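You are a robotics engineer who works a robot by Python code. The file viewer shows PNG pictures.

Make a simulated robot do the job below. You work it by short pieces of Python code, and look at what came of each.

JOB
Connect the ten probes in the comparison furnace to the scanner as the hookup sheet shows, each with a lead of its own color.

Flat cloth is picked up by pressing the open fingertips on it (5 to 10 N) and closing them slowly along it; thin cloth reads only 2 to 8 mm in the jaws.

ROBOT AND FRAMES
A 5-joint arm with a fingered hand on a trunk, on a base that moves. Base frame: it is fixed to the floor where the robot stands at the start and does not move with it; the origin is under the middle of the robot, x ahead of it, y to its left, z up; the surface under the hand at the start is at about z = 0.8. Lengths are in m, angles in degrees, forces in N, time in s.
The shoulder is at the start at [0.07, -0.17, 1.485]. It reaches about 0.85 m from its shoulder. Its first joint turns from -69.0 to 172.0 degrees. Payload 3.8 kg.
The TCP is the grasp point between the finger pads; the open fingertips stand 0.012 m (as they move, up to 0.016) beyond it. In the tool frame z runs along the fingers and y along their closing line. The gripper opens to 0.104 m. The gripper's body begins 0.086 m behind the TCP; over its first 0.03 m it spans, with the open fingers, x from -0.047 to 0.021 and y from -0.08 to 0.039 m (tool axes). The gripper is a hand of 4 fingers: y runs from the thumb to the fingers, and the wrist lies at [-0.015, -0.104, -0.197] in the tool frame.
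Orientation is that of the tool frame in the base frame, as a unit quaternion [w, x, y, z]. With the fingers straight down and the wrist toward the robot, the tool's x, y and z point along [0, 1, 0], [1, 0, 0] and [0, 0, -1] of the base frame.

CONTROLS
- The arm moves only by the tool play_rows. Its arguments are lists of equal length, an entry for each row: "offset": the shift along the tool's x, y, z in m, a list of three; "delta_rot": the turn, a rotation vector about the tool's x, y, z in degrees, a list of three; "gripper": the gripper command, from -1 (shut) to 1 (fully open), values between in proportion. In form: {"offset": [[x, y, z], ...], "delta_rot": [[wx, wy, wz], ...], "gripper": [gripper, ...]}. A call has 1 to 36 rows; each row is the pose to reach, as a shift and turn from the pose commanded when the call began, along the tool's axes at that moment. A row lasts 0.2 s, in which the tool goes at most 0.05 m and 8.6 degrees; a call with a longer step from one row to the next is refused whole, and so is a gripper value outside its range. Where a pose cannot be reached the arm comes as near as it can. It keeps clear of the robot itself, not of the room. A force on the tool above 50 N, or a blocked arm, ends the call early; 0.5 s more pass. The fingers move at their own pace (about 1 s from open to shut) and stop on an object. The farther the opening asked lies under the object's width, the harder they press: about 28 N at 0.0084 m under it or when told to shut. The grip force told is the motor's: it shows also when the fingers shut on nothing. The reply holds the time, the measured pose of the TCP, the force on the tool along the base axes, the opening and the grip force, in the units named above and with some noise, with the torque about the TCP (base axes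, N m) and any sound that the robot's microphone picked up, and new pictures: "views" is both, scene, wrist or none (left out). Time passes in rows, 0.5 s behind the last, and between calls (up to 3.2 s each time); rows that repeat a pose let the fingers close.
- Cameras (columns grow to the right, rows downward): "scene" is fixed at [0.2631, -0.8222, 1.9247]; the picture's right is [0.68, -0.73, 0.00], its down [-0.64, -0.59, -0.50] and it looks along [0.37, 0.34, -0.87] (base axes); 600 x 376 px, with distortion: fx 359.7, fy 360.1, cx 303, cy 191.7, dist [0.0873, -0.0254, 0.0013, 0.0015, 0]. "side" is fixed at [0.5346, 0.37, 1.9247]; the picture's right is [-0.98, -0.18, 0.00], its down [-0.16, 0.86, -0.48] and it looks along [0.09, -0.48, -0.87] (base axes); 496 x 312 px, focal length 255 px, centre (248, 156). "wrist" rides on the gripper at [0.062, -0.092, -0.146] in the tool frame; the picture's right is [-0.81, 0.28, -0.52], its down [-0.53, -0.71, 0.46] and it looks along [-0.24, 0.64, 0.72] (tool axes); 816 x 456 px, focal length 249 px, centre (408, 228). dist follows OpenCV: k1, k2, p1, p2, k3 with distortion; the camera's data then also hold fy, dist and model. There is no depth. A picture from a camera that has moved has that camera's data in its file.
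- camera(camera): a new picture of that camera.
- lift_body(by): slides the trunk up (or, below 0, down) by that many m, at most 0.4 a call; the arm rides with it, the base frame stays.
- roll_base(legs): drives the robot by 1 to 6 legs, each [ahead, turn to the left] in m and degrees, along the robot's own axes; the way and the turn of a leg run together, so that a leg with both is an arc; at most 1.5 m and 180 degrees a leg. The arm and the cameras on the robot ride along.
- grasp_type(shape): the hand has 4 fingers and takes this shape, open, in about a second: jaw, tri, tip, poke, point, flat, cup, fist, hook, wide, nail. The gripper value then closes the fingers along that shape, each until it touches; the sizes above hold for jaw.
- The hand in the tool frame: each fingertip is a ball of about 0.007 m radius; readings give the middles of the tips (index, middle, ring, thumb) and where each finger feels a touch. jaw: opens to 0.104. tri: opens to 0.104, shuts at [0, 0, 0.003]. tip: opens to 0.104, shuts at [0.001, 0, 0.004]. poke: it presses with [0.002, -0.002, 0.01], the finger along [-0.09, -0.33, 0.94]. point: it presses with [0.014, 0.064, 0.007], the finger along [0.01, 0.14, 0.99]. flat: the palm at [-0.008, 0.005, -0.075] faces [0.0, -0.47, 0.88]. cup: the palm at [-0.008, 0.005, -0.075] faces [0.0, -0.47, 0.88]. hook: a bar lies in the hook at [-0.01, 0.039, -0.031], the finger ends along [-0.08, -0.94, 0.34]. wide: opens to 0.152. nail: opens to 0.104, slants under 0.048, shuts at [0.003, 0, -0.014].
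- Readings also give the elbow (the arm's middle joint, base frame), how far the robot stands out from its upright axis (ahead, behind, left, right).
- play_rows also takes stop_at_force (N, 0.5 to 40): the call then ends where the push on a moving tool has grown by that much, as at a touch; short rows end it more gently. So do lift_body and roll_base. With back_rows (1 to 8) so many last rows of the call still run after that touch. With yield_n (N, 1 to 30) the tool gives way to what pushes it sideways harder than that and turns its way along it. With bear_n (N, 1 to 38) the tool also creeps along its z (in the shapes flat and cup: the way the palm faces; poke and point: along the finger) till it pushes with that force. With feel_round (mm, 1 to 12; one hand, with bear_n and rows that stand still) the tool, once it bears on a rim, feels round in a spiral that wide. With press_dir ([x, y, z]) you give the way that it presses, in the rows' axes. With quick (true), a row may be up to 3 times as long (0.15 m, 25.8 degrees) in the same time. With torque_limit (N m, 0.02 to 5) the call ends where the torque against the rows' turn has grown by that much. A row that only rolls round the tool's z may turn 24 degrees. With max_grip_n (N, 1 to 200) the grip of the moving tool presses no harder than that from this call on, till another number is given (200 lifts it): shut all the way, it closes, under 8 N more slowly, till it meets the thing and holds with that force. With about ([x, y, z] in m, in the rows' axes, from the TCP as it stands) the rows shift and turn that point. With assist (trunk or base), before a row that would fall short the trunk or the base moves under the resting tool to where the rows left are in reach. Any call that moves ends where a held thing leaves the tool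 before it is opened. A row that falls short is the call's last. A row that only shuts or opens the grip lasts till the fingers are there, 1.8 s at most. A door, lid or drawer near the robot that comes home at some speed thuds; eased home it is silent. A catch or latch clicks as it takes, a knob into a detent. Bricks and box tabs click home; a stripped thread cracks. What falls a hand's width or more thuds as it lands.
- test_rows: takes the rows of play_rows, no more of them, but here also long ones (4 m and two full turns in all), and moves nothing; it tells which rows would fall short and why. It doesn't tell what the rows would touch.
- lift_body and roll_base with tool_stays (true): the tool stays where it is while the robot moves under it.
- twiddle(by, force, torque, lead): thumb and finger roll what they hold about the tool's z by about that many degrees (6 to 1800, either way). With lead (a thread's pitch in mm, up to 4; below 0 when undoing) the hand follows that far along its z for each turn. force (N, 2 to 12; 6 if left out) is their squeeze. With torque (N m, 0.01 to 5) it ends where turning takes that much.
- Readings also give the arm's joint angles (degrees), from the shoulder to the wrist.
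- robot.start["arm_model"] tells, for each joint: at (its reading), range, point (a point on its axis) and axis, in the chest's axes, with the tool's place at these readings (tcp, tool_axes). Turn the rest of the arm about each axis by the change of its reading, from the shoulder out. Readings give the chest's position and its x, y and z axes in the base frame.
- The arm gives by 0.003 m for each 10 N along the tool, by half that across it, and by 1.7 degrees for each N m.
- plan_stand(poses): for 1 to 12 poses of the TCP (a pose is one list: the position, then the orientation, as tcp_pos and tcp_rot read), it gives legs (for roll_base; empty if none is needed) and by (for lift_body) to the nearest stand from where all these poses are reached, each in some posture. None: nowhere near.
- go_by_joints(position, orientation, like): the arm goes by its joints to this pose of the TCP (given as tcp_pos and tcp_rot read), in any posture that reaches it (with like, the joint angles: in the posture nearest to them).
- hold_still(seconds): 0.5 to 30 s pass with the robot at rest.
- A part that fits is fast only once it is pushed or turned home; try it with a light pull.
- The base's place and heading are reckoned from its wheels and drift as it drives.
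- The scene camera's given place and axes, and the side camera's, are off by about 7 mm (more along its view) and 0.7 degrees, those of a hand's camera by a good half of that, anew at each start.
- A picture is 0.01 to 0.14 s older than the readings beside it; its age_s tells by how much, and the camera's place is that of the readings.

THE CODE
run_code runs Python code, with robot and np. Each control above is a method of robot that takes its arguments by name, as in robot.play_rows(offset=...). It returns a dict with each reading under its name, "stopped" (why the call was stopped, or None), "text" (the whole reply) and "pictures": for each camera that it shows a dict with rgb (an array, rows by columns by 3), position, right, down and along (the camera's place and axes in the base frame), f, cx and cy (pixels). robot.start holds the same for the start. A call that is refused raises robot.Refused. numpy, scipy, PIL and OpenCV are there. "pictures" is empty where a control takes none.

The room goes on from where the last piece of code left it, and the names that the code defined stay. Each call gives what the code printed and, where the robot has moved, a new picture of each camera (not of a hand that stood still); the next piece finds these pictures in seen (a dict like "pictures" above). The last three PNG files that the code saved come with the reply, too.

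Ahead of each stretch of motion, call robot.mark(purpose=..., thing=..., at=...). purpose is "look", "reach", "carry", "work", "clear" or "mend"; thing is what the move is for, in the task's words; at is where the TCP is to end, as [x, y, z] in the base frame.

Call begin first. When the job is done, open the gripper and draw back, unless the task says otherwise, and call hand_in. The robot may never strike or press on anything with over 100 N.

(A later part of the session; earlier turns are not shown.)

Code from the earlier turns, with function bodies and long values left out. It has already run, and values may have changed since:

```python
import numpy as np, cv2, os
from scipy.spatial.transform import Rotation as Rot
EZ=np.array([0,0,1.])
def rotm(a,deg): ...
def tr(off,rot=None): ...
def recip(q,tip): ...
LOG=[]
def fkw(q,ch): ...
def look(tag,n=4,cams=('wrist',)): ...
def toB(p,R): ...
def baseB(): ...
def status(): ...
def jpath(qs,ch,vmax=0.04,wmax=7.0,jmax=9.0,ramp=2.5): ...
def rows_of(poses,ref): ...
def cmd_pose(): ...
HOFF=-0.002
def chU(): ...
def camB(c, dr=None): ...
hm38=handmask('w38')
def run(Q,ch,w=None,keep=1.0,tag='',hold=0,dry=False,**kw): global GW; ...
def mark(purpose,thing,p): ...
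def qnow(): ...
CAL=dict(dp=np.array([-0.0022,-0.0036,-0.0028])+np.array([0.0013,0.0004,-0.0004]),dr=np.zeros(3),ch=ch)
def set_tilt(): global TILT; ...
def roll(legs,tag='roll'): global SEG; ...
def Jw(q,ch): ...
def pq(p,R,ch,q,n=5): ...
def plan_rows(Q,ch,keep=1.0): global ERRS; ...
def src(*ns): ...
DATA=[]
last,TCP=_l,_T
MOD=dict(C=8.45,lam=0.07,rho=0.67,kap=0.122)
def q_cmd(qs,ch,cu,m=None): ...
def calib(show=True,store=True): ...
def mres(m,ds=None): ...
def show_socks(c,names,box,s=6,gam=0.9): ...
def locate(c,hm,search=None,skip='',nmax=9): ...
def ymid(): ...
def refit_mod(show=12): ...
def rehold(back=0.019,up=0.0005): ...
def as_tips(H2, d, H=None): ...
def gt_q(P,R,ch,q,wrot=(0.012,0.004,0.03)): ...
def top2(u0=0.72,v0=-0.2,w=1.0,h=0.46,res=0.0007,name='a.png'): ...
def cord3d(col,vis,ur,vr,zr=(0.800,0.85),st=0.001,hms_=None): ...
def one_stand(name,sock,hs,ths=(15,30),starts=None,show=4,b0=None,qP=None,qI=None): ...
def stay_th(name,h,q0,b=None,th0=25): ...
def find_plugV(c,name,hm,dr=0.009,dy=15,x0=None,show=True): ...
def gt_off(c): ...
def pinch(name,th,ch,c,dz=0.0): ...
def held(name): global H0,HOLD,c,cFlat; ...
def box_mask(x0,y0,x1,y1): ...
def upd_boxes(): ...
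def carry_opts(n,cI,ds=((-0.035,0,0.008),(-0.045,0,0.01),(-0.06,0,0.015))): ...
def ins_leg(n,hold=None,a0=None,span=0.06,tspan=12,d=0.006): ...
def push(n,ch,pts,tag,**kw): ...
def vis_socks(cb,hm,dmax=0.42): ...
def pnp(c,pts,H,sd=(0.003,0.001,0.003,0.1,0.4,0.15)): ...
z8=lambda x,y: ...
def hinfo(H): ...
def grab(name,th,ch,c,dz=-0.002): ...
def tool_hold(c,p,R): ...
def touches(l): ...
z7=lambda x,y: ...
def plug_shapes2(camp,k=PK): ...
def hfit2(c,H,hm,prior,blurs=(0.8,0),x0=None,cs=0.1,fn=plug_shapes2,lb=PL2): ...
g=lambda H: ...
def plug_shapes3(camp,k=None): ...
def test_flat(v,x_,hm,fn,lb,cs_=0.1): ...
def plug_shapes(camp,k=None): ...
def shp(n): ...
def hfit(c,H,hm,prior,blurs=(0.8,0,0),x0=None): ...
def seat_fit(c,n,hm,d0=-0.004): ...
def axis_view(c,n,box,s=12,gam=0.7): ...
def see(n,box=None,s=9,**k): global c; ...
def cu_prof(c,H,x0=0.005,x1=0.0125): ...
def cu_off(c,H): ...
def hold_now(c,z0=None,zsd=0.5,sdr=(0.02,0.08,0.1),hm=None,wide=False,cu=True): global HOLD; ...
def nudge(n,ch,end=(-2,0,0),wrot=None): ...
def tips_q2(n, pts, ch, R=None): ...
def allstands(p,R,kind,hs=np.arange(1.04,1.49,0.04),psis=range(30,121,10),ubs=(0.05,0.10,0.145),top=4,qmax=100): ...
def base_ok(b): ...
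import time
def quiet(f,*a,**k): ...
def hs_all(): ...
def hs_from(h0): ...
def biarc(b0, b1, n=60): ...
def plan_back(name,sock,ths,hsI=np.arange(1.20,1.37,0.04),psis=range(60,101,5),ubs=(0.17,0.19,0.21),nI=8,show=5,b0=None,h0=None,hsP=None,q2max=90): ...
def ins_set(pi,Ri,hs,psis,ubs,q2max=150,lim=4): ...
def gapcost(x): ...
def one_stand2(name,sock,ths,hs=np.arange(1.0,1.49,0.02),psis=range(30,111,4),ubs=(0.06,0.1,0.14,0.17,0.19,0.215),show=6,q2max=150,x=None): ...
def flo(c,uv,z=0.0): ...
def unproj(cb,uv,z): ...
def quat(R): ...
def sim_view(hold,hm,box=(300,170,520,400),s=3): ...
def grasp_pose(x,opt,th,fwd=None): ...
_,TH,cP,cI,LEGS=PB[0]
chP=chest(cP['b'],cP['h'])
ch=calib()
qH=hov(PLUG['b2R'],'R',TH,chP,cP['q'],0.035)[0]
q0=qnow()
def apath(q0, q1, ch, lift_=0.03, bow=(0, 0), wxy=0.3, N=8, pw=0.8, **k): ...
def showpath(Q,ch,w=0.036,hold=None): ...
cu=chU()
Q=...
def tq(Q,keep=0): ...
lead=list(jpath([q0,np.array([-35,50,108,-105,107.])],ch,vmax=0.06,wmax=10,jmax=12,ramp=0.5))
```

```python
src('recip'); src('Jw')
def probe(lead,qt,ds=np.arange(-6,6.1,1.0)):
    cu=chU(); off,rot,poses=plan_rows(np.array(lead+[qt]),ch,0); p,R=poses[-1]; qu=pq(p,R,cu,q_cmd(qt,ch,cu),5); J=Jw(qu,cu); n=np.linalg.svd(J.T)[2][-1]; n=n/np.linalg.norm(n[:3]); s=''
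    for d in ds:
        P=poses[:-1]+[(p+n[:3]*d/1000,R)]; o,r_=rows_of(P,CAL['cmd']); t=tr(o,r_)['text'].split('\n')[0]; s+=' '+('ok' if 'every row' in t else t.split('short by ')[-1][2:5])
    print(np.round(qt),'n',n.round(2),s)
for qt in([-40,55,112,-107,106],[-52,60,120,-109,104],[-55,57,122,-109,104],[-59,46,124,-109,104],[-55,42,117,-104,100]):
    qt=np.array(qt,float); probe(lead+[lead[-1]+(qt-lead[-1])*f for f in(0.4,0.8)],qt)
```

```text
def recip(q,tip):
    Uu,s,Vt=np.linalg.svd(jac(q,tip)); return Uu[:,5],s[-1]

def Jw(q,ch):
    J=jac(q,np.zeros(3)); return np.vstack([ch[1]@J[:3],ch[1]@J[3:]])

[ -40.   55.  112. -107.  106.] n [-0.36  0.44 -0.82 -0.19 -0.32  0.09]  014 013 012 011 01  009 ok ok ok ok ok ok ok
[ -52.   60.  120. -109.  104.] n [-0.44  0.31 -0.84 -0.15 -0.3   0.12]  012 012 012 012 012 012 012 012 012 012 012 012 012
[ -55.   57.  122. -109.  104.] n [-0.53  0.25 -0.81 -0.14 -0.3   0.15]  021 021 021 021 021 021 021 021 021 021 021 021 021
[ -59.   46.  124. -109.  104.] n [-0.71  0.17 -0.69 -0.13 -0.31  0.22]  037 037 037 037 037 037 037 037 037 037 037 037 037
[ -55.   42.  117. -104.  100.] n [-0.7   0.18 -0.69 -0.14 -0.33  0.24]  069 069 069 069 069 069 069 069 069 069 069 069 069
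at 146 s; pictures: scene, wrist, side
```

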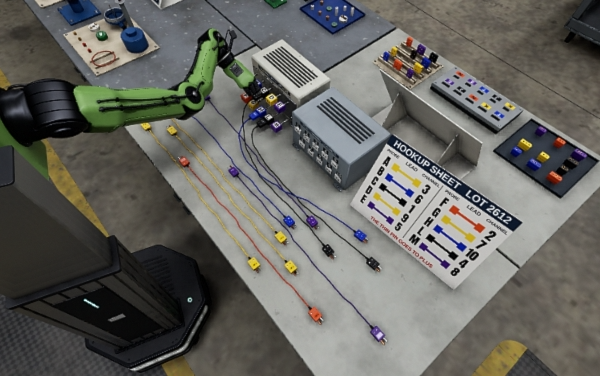

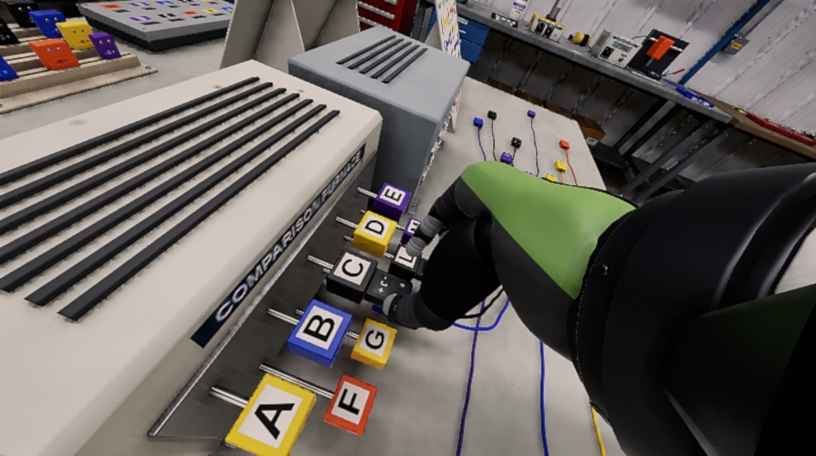

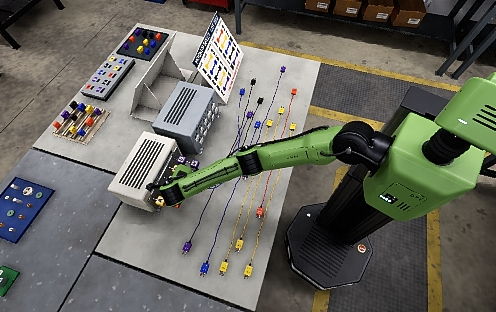

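```python
import re
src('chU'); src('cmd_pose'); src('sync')
def fails(t):
    t=t.split('\n')[0]
    if 'every row' in t: return set()
    s=t.split('(')[0].split('row')[1]; out=set()
    for part in s.split(','):
        nums=[int(x) for x in re.findall(r'\d+',part)]
        if len(nums)==2 and ('to' in part or '-' in part): out|=set(range(nums[0],nums[1]+1))
        else: out|=set(nums)
    return out
def band(qt,ds=np.arange(-12,12.1,1.0),nl=8,show=False):
    cu=chU(); cp_=toB(*cmd_pose()); qs=pq(*cp_,cu,qnow(),8); P=[fkw(qs+(qt-qs)*s,cu)[2:] for s in np.linspace(0,1,nl+1)[1:]]; p,R=P[-1]
    n=np.linalg.svd(Jw(qt,cu).T)[2][-1]; n=n/np.linalg.norm(n[:3]); n=n*np.sign(-n[2] if abs(n[2])>0.3 else n[1])
    P+=[(p+n[:3]*d/1000,R) for d in ds]; t=tr(*rows_of(P,cp_))['text']; F=fails(t); ok=[d for i,d in enumerate(ds) if nl+i+1 not in F]
    if show: print(t)
    return n,ok
for qt in([28,50,46,-99,130],[-40,55,112,-107,106],[-52,60,120,-109,104],[-55,42,117,-104,100]):
    n,ok=band(np.array(qt,float),show=True); print(qt,n.round(2),ok)
```

```text
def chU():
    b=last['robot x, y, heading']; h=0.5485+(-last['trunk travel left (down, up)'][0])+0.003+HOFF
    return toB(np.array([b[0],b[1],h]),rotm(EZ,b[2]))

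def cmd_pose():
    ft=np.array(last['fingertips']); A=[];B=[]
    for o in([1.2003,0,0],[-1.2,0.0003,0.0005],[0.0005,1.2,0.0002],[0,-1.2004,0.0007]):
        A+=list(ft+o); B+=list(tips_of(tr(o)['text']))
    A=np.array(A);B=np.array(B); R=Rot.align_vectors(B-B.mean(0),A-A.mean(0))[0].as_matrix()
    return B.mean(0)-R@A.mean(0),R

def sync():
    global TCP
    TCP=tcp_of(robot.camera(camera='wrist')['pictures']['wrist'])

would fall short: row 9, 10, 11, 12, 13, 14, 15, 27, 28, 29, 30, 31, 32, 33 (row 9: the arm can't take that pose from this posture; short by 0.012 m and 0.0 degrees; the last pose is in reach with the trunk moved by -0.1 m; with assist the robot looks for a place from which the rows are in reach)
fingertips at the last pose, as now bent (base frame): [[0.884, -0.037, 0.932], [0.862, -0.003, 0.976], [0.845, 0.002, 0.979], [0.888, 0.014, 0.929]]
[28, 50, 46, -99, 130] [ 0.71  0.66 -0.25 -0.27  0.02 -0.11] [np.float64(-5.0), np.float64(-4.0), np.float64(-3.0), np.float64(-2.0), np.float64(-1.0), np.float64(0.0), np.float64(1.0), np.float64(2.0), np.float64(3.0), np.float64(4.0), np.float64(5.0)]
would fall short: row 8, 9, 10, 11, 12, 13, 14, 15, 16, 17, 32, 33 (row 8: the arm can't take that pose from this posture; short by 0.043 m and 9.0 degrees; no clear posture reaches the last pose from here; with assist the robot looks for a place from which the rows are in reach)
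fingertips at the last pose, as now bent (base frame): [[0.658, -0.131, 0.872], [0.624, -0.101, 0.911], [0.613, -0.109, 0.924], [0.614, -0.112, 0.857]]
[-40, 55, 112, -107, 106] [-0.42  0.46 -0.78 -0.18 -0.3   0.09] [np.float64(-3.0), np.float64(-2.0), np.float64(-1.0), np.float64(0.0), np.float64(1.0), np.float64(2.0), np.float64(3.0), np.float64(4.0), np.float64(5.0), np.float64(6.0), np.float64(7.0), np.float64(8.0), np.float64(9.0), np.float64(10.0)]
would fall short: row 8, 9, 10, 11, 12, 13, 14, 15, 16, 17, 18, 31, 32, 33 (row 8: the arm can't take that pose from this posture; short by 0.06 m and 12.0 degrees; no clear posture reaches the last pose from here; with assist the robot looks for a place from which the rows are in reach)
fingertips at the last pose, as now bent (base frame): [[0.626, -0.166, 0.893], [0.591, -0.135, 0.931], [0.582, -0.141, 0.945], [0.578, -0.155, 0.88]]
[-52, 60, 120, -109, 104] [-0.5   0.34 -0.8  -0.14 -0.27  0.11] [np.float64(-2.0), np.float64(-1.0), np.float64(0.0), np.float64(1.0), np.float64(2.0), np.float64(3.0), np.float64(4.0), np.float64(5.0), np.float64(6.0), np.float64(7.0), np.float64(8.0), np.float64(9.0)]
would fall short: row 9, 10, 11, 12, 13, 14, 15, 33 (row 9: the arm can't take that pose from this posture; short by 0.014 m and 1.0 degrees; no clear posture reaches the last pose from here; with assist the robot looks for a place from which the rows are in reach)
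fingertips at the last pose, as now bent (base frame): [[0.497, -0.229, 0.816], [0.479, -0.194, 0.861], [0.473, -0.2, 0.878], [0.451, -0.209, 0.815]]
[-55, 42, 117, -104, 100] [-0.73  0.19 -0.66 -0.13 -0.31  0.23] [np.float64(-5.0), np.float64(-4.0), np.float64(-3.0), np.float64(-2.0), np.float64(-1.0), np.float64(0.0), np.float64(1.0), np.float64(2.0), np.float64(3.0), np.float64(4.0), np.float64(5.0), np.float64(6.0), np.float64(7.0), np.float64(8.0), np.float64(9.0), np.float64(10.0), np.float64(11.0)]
at 146 s; pictures: scene, wrist, side
```

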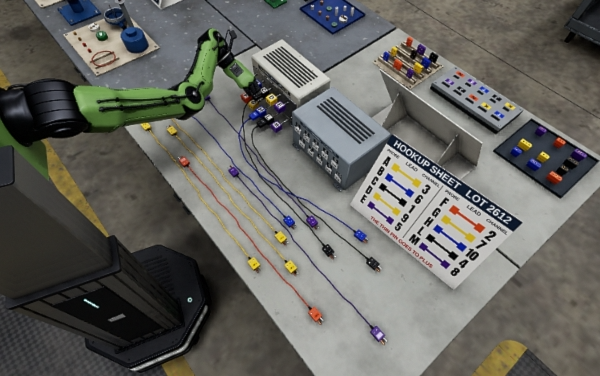

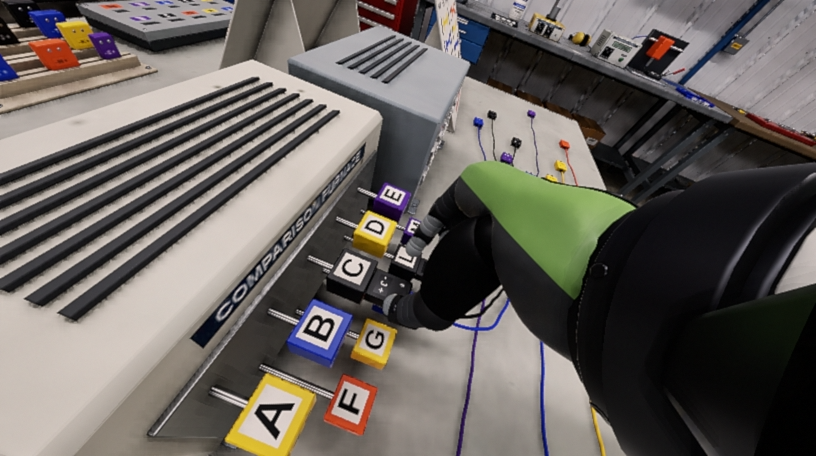

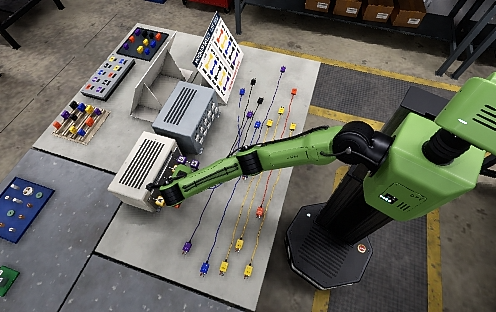

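```python
def band2(qt,cp_,cu,qs,nl=9):
    P=[fkw(qs+(qt-qs)*s,cu)[2:] for s in np.linspace(0,1,nl+1)[1:]]; p,R=P[-1]; n=np.linalg.svd(Jw(qt,cu).T)[2][-1]; n=n/np.linalg.norm(n[:3]); E=[]
    for sg in(1,-1):
        ds=np.r_[0,0,np.arange(1,16.1,0.625)]*sg; F=fails(tr(*rows_of(P+[(p+n[:3]*d/1000,R) for d in ds],cp_))['text']); ok=[d for i,d in enumerate(ds) if nl+i+1 not in F]
        E.append(ok[-1] if ok else np.nan)
    return n,E
cu=chU(); cp_=toB(*cmd_pose()); qs=pq(*cp_,cu,qnow(),8); rng=np.random.default_rng(1); BD=[]; t0=time.time()
for zone in([28,50,46,-99,130],[-50,46,112,-100,98],[-30,62,85,-15,20],[-25,55,100,-65,60],[0,55,80,-95,150],[-15,55,90,-25,0]):
    for k in range(7):
        qt=np.array(zone)+rng.uniform(-1,1,5)*[10,10,12,8,15]; n,E=band2(qt,cp_,cu,qs); BD.append((qt,n,E)); print(qt.round(),n.round(2),np.round(E,1),round(np.mean(E),1))
print(time.time()-t0)
```

```text
[ 28.  59.  37. -92. 124.] [-0.86 -0.46  0.21  0.18 -0.08  0.14] [ 3.5 -4.8] -0.6
[ 26.  57.  44. -98. 116.] [-0.8  -0.57  0.21  0.22 -0.06  0.13] [ 3.5 -4.8] -0.6
[ 33.  51.  42. -94. 124.] [ 0.75  0.63 -0.21 -0.25  0.04 -0.11] [ 4.8 -4.1] 0.3
[  27.   43.   44. -104.  123.] [ 0.65  0.68 -0.34 -0.31  0.01 -0.04] [ 6.6 -3.5] 1.6
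[ 33.  46.  46. -91. 144.] [ 0.63  0.74 -0.24 -0.29 -0.04 -0.12] [ 6.6 -3.5] 1.6
[  32.   51.   41. -104.  144.] [ 0.79  0.58 -0.2  -0.24  0.07 -0.1 ] [ 4.8 -4.1] 0.3
[ 28.  42.  49. -95. 133.] [ 0.53  0.79 -0.31 -0.33 -0.08 -0.08] [ 7.9 -4.1] 1.9
[ -42.   37.  113. -101.   85.] [-0.72  0.31 -0.62 -0.16 -0.37  0.18] [11.  -4.1] 3.4
[ -47.   53.  114. -104.  108.] [-0.53  0.33 -0.79 -0.15 -0.31  0.13] [10.4 -2.2] 4.1
[ -50.   46.  118. -106.  108.] [-0.66  0.27 -0.7  -0.14 -0.32  0.17] [10.4 -1.6] 4.4
[-46.  52. 105. -95.  89.] [-0.46  0.27 -0.84 -0.17 -0.33  0.16] [11.  -1.6] 4.7
[-58.  53. 121. -94.  97.] [-0.69  0.08 -0.72 -0.06 -0.35  0.18] [10.4 -2.9] 3.8
[-55.  36. 115. -96. 108.] [-0.81  0.15 -0.57 -0.1  -0.37  0.23] [11.  -4.1] 3.4
[-54.  40. 115. -95. 112.] [-0.77  0.14 -0.62 -0.1  -0.37  0.21] [11.  -4.1] 3.4
[-37.  62.  94. -16.  23.] [-0.34 -0.79  0.51  0.23 -0.17 -0.03] [nan nan] nan
[-40.  65.  95. -10.  32.] [-0.27 -0.74  0.61  0.18 -0.11 -0.03] [nan nan] nan
[-27.  57.  91. -20.  30.] [-0.49 -0.83  0.27  0.28 -0.28 -0.08] [ 5.4 -8.5] -1.6
[-39.  69.  77. -17.  15.] [-0.61 -0.64  0.47  0.21 -0.22  0.07] [nan nan] nan
[-26.  56.  83. -23.  13.] [-0.7  -0.71  0.1   0.3  -0.44 -0.05] [  9.1 -11. ] -0.9
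[-32.  54.  88. -17.  27.] [-0.53 -0.76  0.36  0.28 -0.32 -0.09] [ 5.4 -9.8] -2.2
[-27.  61.  94. -13.  29.] [-0.36 -0.85  0.39  0.23 -0.16 -0.06] [ 2.2 -7.2] -2.5
[-28.  56.  93. -57.  52.] [-0.56  0.01 -0.83  0.08 -0.63  0.04] [ 16.  -10.4] 2.8
[-30.  46.  94. -61.  66.] [-0.67  0.08 -0.74  0.02 -0.61  0.03] [16.  -9.8] 3.1
[-32.  53.  98. -62.  59.] [-0.61  0.03 -0.79  0.05 -0.59  0.06] [16.  -8.5] 3.8
[-23.  62. 105. -67.  58.] [ 0.45 -0.21  0.87 -0.08  0.53  0.03] [  6.  -14.8] -4.4
[-28.  47.  93. -68.  54.] [-0.54  0.25 -0.8  -0.08 -0.54  0.05] [14.8 -6.6] 4.1
[-29.  57. 111. -61.  69.] [-0.65 -0.29 -0.7   0.25 -0.58 -0.04] [ 16.  -11.6] 2.2
[-20.  57. 110. -62.  60.] [ 0.6   0.08  0.79 -0.22  0.58  0.1 ] [ 10.4 -16. ] -2.8
[  -8.   55.   73. -101.  150.] [ 0.31  0.71 -0.63 -0.28 -0.18 -0.06] [ 9.1 -1.6] 3.8
[  6.  51.  86. -95. 139.] [ 0.    0.89 -0.46 -0.24 -0.29 -0.15] [ 9.8 -3.5] 3.1
[  9.  53.  75. -89. 139.] [ 0.23  0.87 -0.44 -0.26 -0.23 -0.16] [ 9.1 -3.5] 2.8
[  5.  49.  77. -99. 160.] [ 0.15  0.86 -0.49 -0.3  -0.24 -0.1 ] [ 9.8 -3.5] 3.1
[ -2.  64.  83. -92. 151.] [ 0.29  0.83 -0.47 -0.18 -0.2  -0.16] [ 7.9 -1.6] 3.1
[  -4.   53.   91. -100.  165.] [-0.02  0.84 -0.55 -0.23 -0.28 -0.11] [ 9.8 -2.2] 3.8
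[  5.  52.  83. -97. 146.] [ 0.1   0.89 -0.45 -0.26 -0.25 -0.14] [ 9.1 -3.5] 2.8
[-15.  45.  90. -17.  -6.] [-0.6  -0.8   0.06  0.32 -0.36 -0.25] [  8.5 -12.9] -2.2
[-10.  54.  83. -19. -14.] [-0.66 -0.75 -0.05  0.29 -0.35 -0.14] [ 7.9 -9.8] -0.9
[-19.  65.  84. -19.   3.] [-0.57 -0.81  0.15  0.24 -0.24 -0.  ] [nan nan] nan
[ -9.  58.  87. -21. -14.] [-0.59 -0.8  -0.08  0.29 -0.3  -0.1 ] [ 6.6 -7.9] -0.6
[-16.  52.  89. -31.  -8.] [-0.71 -0.66 -0.24  0.32 -0.52 -0.14] [nan nan] nan
[-14.  53.  97. -23.  11.] [-0.46 -0.89 -0.01  0.32 -0.28 -0.15] [ 6.6 -8.5] -0.9
[-10.  57.  85. -20.  -7.] [-0.63 -0.78 -0.06  0.29 -0.33 -0.11] [ 7.9 -9.8] -0.9
39.178292989730835
at 146 s; pictures: scene, wrist, side
```

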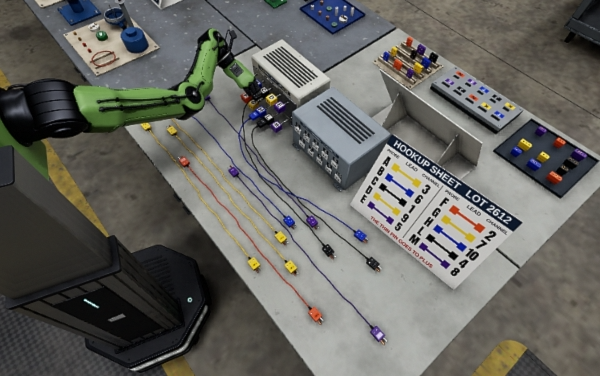

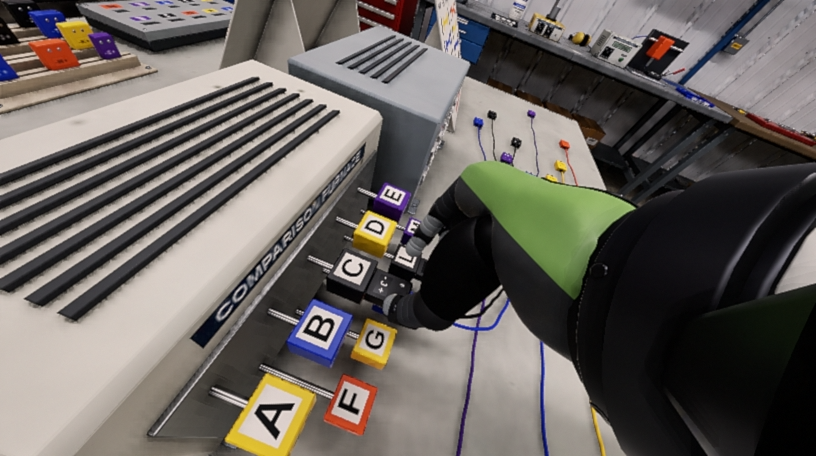

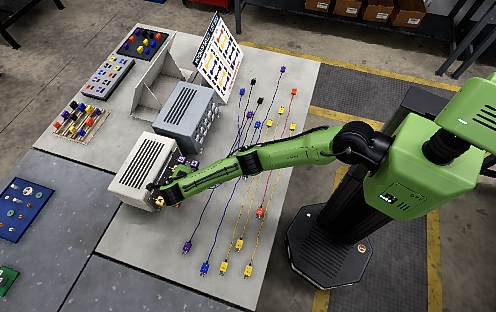

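```python
D=[(q,n,np.mean(E)) for q,n,E in BD if np.isfinite(E).all() and np.abs(E).max()<15.5]
y=np.array([d[2] for d in D]); Rb=cu[1]
A1=np.array([Rb.T@d[1][:3] for d in D])
def fitp(A,name):
    x=np.linalg.solve(A.T@A+0.02*np.eye(A.shape[1]),A.T@y); print(name,x.round(2),'rms',np.std(y-A@x).round(2)); return x
fitp(A1[:,2:],'z'); fitp(A1,'xyz')
A2=np.array([Rb.T@(np.cross(fkw(d[0],cu)[2]-cu[0],d[1][:3])+d[1][3:]) for d in D]); fitp(np.hstack([A1,A2]),'xyz+rot(mrad)')
A3=np.array([fkw(d[0],cu)[3].T@d[1][:3] for d in D]); fitp(np.hstack([A1,A3]),'xyz+tool')
print(HOFF,last['trunk travel left (down, up)'],last['chest position'],[ (l['tag'],l['trunk travel left (down, up)'],l['chest position'][2]) for l in LOG[-8:]]); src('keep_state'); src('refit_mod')
```

```text
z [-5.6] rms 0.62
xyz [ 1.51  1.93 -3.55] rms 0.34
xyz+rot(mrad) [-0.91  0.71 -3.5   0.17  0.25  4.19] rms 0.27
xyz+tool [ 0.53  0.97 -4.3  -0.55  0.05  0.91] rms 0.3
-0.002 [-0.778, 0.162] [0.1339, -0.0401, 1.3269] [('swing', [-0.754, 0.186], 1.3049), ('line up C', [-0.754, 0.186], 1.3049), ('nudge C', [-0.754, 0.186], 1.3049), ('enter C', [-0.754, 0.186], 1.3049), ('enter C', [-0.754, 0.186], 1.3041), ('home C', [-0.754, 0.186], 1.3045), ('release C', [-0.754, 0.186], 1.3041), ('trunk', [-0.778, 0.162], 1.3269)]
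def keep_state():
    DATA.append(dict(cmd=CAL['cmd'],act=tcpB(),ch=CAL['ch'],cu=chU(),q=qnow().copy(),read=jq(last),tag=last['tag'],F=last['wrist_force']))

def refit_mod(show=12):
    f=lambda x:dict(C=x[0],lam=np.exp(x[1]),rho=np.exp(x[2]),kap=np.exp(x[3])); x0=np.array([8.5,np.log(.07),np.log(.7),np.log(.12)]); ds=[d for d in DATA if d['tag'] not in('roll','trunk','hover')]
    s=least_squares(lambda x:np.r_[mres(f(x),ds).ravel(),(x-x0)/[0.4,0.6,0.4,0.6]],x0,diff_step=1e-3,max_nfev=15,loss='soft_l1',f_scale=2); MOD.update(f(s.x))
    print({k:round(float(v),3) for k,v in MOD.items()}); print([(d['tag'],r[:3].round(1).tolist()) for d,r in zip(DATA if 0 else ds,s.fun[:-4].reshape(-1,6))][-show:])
at 146 s; pictures: none, as the robot has not moved
```

```python
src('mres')
ds=[d for d in DATA if d['tag'] not in('roll','trunk','hover')]
for d in DATA: d.setdefault('cu0',d['cu'])
def setcu(o,yaw=0.0):
    for d in DATA: d['cu']=(d['cu0'][0]+d['cu0'][1]@np.array(o)/1000,d['cu0'][1]@rotm(EZ,np.degrees(yaw/1000)))
MOD0=dict(MOD)
for o,yaw in(((0,0,0),0),((1.5,1.9,-3.55),0),((0,0,-5),0),((-0.9,0.7,-3.5),4.2)):
    setcu(o,yaw); MOD.update(MOD0); refit_mod(0 or 1); R_=mres(MOD,ds).reshape(-1,6); print(o,yaw,'rms',np.sqrt((R_**2).mean(0)).round(2),'mean',R_.mean(0).round(2))
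```

```text
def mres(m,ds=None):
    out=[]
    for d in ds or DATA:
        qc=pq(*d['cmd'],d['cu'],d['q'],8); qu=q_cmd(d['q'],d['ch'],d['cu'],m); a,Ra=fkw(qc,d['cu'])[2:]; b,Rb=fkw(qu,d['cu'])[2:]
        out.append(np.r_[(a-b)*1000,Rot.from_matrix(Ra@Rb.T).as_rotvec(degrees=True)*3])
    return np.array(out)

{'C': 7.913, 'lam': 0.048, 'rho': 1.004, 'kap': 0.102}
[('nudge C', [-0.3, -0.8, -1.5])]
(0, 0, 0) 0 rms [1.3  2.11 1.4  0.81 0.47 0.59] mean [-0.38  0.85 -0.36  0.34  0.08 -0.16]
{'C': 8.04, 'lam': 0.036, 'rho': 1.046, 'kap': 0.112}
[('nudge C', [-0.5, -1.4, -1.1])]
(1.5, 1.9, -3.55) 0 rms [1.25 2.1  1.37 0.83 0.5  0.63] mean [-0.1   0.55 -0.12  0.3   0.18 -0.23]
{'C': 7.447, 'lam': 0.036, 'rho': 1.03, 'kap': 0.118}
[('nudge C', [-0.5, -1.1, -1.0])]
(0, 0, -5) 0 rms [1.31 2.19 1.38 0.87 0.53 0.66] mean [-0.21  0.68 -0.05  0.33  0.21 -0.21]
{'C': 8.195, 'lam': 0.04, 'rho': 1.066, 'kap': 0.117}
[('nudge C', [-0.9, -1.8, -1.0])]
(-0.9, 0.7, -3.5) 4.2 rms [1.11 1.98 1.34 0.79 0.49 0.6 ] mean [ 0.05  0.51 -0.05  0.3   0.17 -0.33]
at 146 s; pictures: none, as the robot has not moved
```

```python
def chU():
    b=last['robot x, y, heading']; h=0.5485+(-last['trunk travel left (down, up)'][0])+0.003+HOFF; Rb=rotm(EZ,b[2])
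    return toB(np.array([b[0],b[1],h])+Rb@[-0.0009,0.0007,-0.0035],Rb@rotm(EZ,0.24))
ch=calib(store=False); cu=chU(); cp_=toB(*cmd_pose()); qs=pq(*cp_,cu,qnow(),8)
for qt in([-37,62,94,-16,23],[-40,65,95,-10,32],[-39,69,77,-17,15],[-19,65,84,-19,3],[-32,65,90,-18,22],[-52,60,120,-109,104]):
    n,E=band2(np.array(qt,float),cp_,cu,qs,nl=9); print(qt,np.round(E,1))
Q=apath(q0,qH,ch,lift_=0.04,wxy=0.15); run(Q,ch,keep=0,dry=True)
```

```text
calib dp [-1.4 -1.6 -1.3] dr [-0.2  0.3 -0.3] err 20.2 bias [-3.5 -0.7  8.4 -8.   3.1]
[-37, 62, 94, -16, 23] [nan nan]
[-40, 65, 95, -10, 32] [ 4.1 -3.5]
[-39, 69, 77, -17, 15] [nan nan]
[-19, 65, 84, -19, 3] [nan nan]
[-32, 65, 90, -18, 22] [ 5.4 -4.8]
[-52, 60, 120, -109, 104] [ 5.4 -5.4]
dry ok 21 (np.float64(0.04034178255299206), np.float64(6.6812805343571045))
at 146 s; pictures: scene, wrist, side
```

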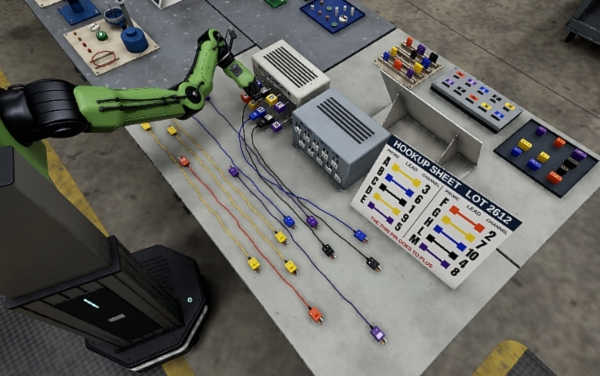

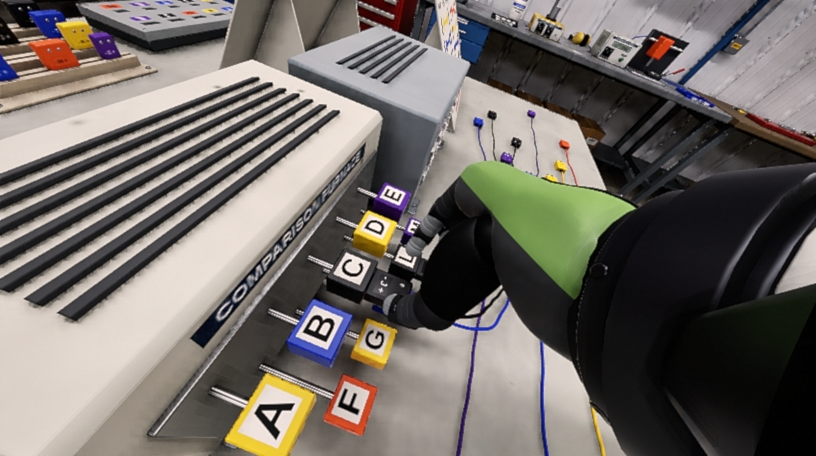

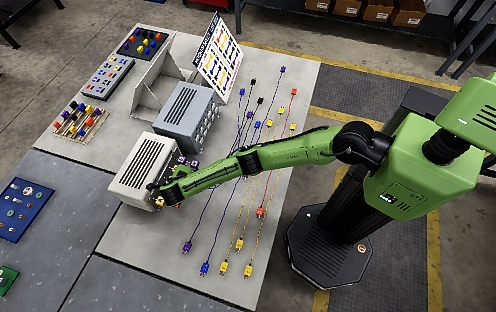

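```python
qP=q_cmd(cP['q'],ch,cu); qI=q_cmd(cI['q'],ch,cu); print(qP.round(),qI.round())
for qI_ in(qI,np.array([-37,62,94,-16,23.]),np.array([-19,65,84,-19,3.])):
    L=[qs+(qP-qs)*s for s in np.linspace(0,1,9)[1:]]+[qP+(qI_-qP)*s for s in np.linspace(0,1,27)[1:]]
    print(tr(*rows_of([fkw(q,cu)[2:] for q in L],cp_))['text'].split('\n')[0][:200]); print([round(recip(q,np.zeros(3))[1],3) for q in L[8:]])
```

```text
[-52.  41. 111. -98.  97.] [-34.  66.  83. -10.  25.]
every row is in reach
[np.float64(0.181), np.float64(0.177), np.float64(0.173), np.float64(0.168), np.float64(0.163), np.float64(0.157), np.float64(0.15), np.float64(0.144), np.float64(0.136), np.float64(0.129), np.float64(0.122), np.float64(0.116), np.float64(0.11), np.float64(0.105), np.float64(0.101), np.float64(0.1), np.float64(0.1), np.float64(0.102), np.float64(0.106), np.float64(0.112), np.float64(0.12), np.float64(0.129), np.float64(0.138), np.float64(0.149), np.float64(0.159), np.float64(0.169)]
would fall short: row 34 (row 34: the arm can't take that pose from this posture; short by 0.014 m and 355.0 degrees; another posture of the arm reaches the last pose; with assist the robot looks for 
[np.float64(0.182), np.float64(0.178), np.float64(0.175), np.float64(0.17), np.float64(0.165), np.float64(0.159), np.float64(0.153), np.float64(0.147), np.float64(0.14), np.float64(0.133), np.float64(0.127), np.float64(0.12), np.float64(0.114), np.float64(0.109), np.float64(0.106), np.float64(0.103), np.float64(0.103), np.float64(0.104), np.float64(0.107), np.float64(0.112), np.float64(0.119), np.float64(0.127), np.float64(0.136), np.float64(0.145), np.float64(0.155), np.float64(0.166)]
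would fall short: row 33 (row 33: the arm can't take that pose from this posture; short by 0.021 m and 354.0 degrees; another posture of the arm reaches the last pose; with assist the robot looks for 
[np.float64(0.181), np.float64(0.178), np.float64(0.174), np.float64(0.17), np.float64(0.165), np.float64(0.16), np.float64(0.154), np.float64(0.148), np.float64(0.142), np.float64(0.136), np.float64(0.129), np.float64(0.123), np.float64(0.116), np.float64(0.111), np.float64(0.106), np.float64(0.101), np.float64(0.098), np.float64(0.097), np.float64(0.097), np.float64(0.098), np.float64(0.102), np.float64(0.107), np.float64(0.113), np.float64(0.12), np.float64(0.129), np.float64(0.138)]
at 146 s; pictures: scene, wrist, side
```

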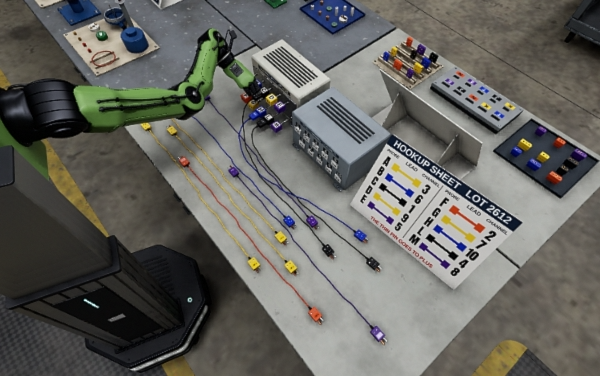

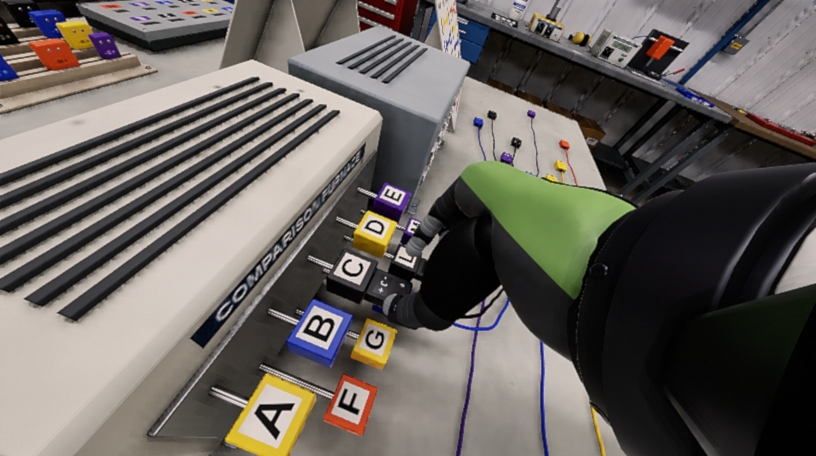

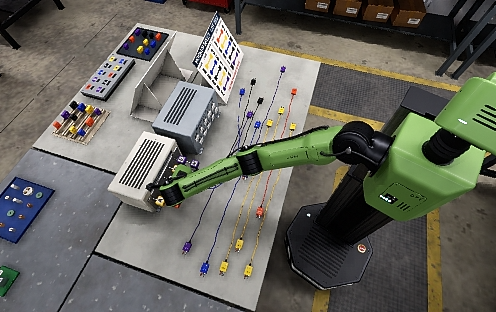

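```python
mark('reach','blue lead, free plug for channel 6',fkw(qH,chP)[2])
r=run(Q,ch,keep=0,tag='swing')
if r is not None and not r['stopped']:
    calib(); LEGS=biarc(baseB(),cP['b'])[1]; r=roll(LEGS)
    c=look('hover b2R',6); print(vis_socks(camB(c),hm38))
```

```text
[swing] 21 rows; miss mm [-2.4 -1.6  3.3] deg [-0.04 -0.16  0.12]
tcpB [ 0.5442 -0.1562  0.8467] q [ -59.7   46.3  125.6 -110.   104.6] F [0.6785 0.9053 0.6   ] w 0.0388 ff 0.0 base [ 0.096 -0.004 72.149] tilt [ 2.13 -0.68] stop stopped in row 21: the arm was blocked; the commanded pose is now the measured one
['stopped in row 21: the arm was blocked; the commanded pose is now the measured one']
at 151 s; pictures: scene, wrist, side
```

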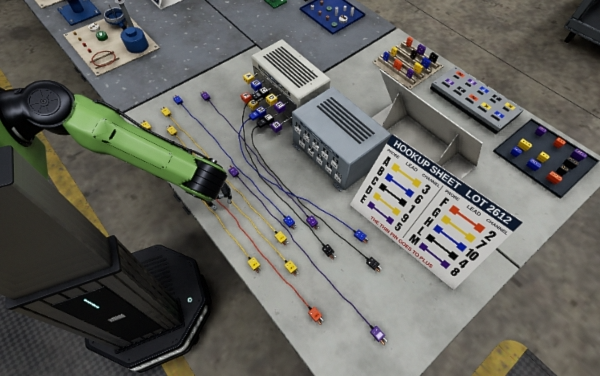

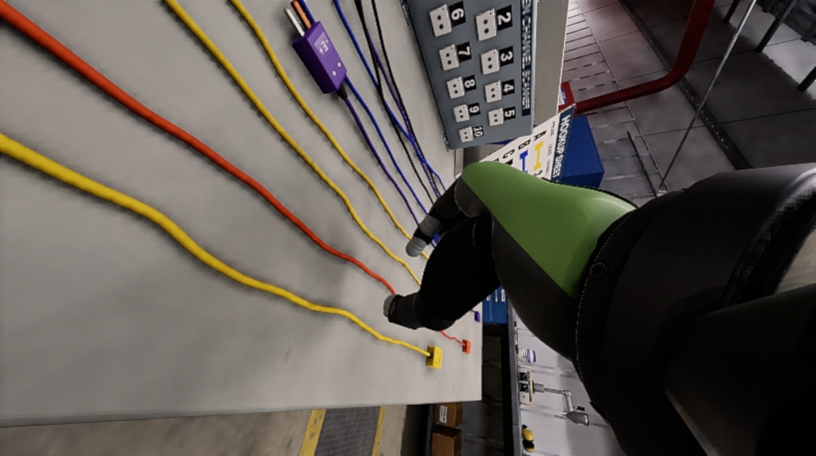

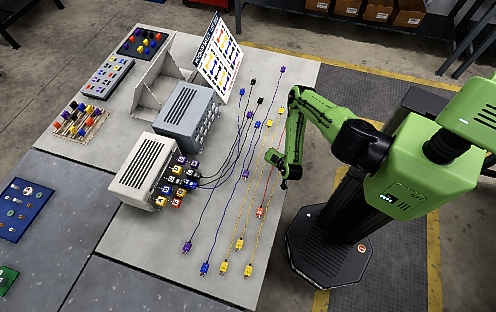

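```python
print(ERRS); ch=calib(store=False)
for d in DATA: print(d['tag'],round(np.linalg.norm(d['cmd'][0]-d['act'][0])*1000,1),np.degrees(Rot.from_matrix(d['cmd'][1]@d['act'][1].T).magnitude()).round(1),end=' | ')
print(); print([(i,l['tag'],l['stopped'][:40]) for i,l in enumerate(LOG) if l.get('stopped')])
for i,l in enumerate(LOG):
    if l.get('stopped') and 'blocked' in l['stopped']:
        for m in LOG[i-1:i+3]: print(i,m['tag'],m['tcp_pos'],m['joint angles'],m['wrist_force'])
```

```text
[20, 19, 18, 18, 16, 15, 14, 13, 12, 11, 11, 10, 11, 11, 14, 16, 18, 21, 23, 24, 25]
calib dp [ 0.8  0.1 -1. ] dr [0.  0.  0.1] err 24.8 bias [-2.1  1.4  6.1 -5.8  2.7]
down to k1L 19.8 0.4 | hover 8.5 0.9 | let go 10.7 1.7 | trunk 12.8 2.3 | swing 17.3 2.3 | roll 15.0 1.9 | line up L 17.2 2.8 | nudge L 20.0 2.9 | regrip L 20.2 3.1 | behind L 18.2 3.0 | let go L 19.7 2.9 | trunk 20.7 3.3 | to k2L 15.8 0.7 | down to k2L 15.9 0.7 | swing 17.4 3.0 | roll 17.0 2.9 | line up C 18.7 3.1 | back off C 23.8 3.6 | set down 18.9 0.9 | put down 19.3 0.8 | rise 22.0 0.4 | trunk 22.3 0.5 | trunk 24.6 0.9 | swing 16.0 2.9 | line up C 18.4 3.0 | nudge C 18.0 2.8 | trunk 20.2 2.8 | 
[(7, 'down', 'stopped in row 11: the force on the tool'), (11, 'grip', 'stopped in row 3: the arm was blocked (h'), (14, 'swing', 'stopped in row 18: the arm was blocked; '), (19, 'push', 'stopped in row 12: the force on the tool'), (33, 'home L', 'stopped in row 6: the force on the tool '), (65, 'swing', 'stopped in row 21: the arm was blocked; ')]
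11 around [0.8376, 0.0588, 0.8109] [-31.7, 56.3, 0.0, 76.8, 0.0, -13.9, 112.0] [2.9, -0.4, 7.9]
11 grip [0.8403, 0.0577, 0.8118] [-31.6, 56.5, 0.0, 74.9, 0.0, -9.9, 110.3] [-0.5, 0.2, 2.7]
11 lift [0.811, 0.0582, 0.858] [-50.5, 76.4, 0.0, 92.8, 0.0, -23.2, 135.3] [0.0, 1.1, -0.5]
11 roll [0.7936, 0.0237, 0.8578] [-50.4, 76.4, 0.0, 92.7, 0.0, -23.3, 134.8] [-0.3, -0.1, 0.6]
14 roll [0.7936, 0.0237, 0.8578] [-50.4, 76.4, 0.0, 92.7, 0.0, -23.3, 134.8] [-0.3, -0.1, 0.6]
14 swing [0.8163, -0.0527, 0.8367] [0.1, 41.7, 0.0, 70.7, 0.0, -102.3, 158.3] [-1.2, -0.9, -1.0]
14 roll [0.7373, -0.0498, 0.8362] [0.0, 41.8, 0.0, 70.8, 0.0, -102.4, 158.3] [-0.3, -0.1, 0.8]
14 rise [0.8333, -0.0257, 0.9797] [22.9, 51.7, 0.0, 57.7, 0.0, -111.5, 148.3] [0.6, 0.4, 0.1]
65 trunk [0.8976, -0.0065, 0.9408] [28.1, 50.1, 0.0, 54.4, 0.0, -107.4, 132.7] [0.0, -0.8, -0.5]
65 swing [0.5102, -0.2306, 0.8478] [-59.7, 46.3, 0.0, 125.6, 0.0, -110.0, 104.6] [0.8, 0.8, 0.6]
at 151 s; pictures: scene, wrist, side
```

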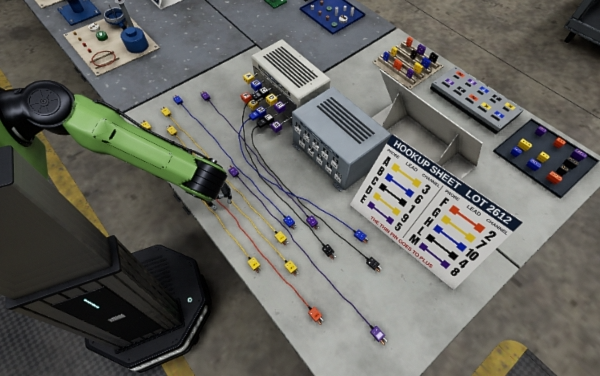

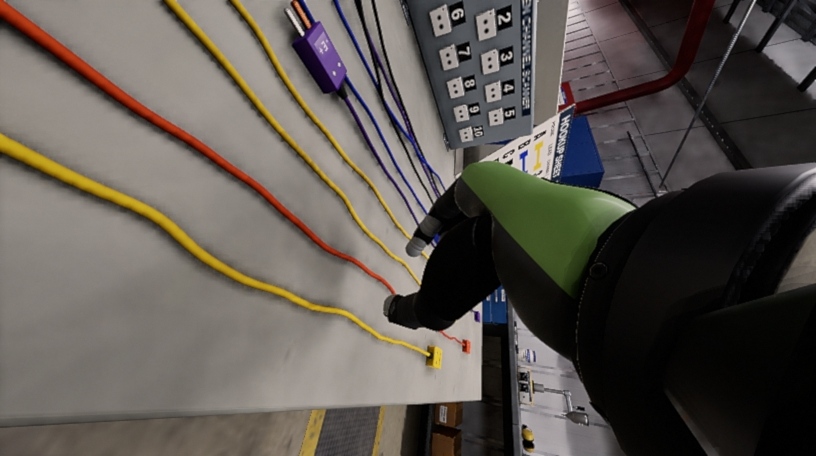

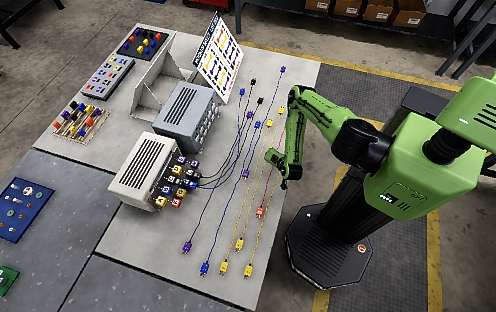

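```python
c=look('passing',6); locate(c,hm38)
LEGS=biarc(baseB(),cP['b'])[1]; print(LEGS); r=roll(LEGS)
c=look('hover b2R',6); print(vis_socks(camB(c),hm38))
```

```text
too few sockets []
[(np.float64(0.01849514748391489), np.float64(48.0)), (np.float64(-0.40533058467246896), np.float64(-26.149116899553277))]
tcpB [ 0.6589 -0.3552  0.8351] q [ -57.9   45.1  120.1 -104.9  102.3] F [ 0.1557 -0.3818 -0.7   ] w 0.0388 ff 0.0 base [ 0.204 -0.373 93.049] tilt [0.44 0.12] stop None
['4', '8', '5', '9', '10']
at 155 s; pictures: scene, wrist, side
```

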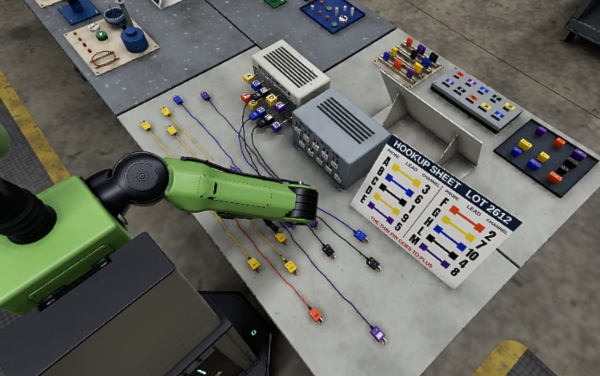

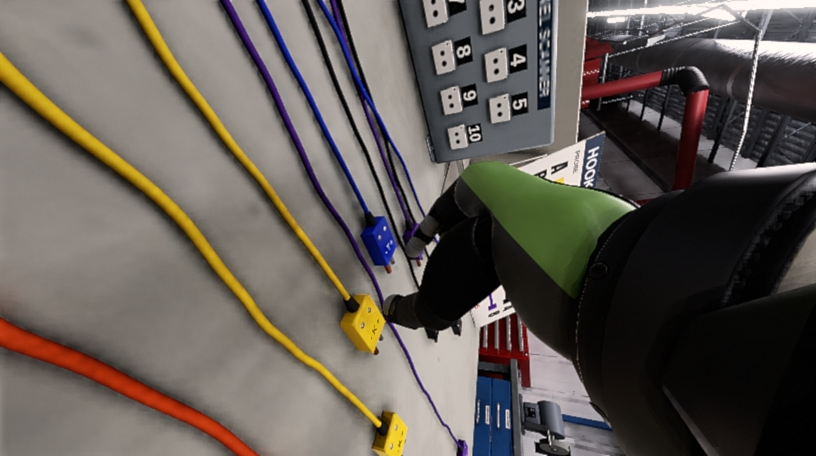

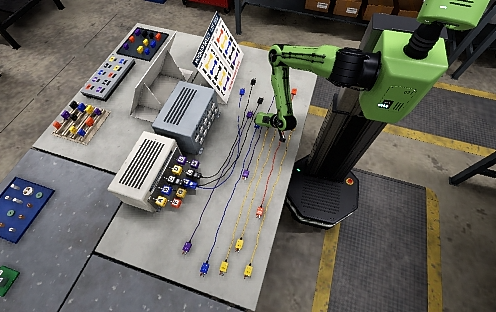

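```python
locate(c,hm38); set_tilt(); status(); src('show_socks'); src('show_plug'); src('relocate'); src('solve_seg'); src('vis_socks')
show_socks(c,['4','8','5','9','10'],(410,0,560,165)) if 0 else None
x=find_plugV(c,'b2R',hm38); ch=calib()
print(last['chest axes'],last['chest position'])
```

```text
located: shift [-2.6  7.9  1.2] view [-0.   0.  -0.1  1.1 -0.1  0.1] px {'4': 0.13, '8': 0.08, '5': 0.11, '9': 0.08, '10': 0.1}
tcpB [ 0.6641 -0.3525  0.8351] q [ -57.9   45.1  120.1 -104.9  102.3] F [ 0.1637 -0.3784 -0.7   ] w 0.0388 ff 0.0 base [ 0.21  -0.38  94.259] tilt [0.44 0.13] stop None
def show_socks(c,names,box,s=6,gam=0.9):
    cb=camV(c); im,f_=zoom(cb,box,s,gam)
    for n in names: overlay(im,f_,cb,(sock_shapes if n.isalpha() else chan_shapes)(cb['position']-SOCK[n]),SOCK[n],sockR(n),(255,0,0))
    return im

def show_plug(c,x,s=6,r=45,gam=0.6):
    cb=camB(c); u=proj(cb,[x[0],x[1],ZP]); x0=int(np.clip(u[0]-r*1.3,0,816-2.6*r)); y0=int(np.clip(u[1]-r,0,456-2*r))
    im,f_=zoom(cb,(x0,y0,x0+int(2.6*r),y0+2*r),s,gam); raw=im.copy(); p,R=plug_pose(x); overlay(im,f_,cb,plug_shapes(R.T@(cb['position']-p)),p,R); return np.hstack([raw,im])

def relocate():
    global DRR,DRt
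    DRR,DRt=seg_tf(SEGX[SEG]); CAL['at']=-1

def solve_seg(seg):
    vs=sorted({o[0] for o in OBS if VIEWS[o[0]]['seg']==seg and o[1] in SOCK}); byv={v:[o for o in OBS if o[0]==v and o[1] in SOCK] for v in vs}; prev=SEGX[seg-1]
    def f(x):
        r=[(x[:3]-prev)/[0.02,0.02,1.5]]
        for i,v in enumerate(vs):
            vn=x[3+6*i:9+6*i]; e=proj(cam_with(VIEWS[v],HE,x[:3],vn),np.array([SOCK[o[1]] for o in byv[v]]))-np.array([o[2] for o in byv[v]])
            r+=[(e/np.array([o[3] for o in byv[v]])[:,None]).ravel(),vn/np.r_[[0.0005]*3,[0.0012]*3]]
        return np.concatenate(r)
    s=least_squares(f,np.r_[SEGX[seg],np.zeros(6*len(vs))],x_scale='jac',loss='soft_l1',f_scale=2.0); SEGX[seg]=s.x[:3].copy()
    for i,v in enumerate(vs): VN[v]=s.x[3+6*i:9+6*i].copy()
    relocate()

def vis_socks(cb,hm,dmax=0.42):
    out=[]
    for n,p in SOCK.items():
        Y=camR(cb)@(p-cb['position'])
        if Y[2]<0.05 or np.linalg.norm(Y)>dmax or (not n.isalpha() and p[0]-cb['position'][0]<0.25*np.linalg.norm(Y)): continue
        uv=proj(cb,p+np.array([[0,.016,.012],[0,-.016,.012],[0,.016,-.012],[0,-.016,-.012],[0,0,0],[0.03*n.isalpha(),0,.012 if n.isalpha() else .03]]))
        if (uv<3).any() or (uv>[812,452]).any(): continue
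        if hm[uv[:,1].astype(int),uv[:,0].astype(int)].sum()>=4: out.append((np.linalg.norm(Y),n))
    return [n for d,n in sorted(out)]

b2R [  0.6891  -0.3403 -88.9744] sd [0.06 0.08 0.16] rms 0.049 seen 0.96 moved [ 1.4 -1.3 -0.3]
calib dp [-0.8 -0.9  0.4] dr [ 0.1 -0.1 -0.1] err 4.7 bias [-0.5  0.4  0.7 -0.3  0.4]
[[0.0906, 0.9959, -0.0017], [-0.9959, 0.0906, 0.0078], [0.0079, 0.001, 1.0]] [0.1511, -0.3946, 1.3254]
at 155 s; pictures: scene, wrist, side
```

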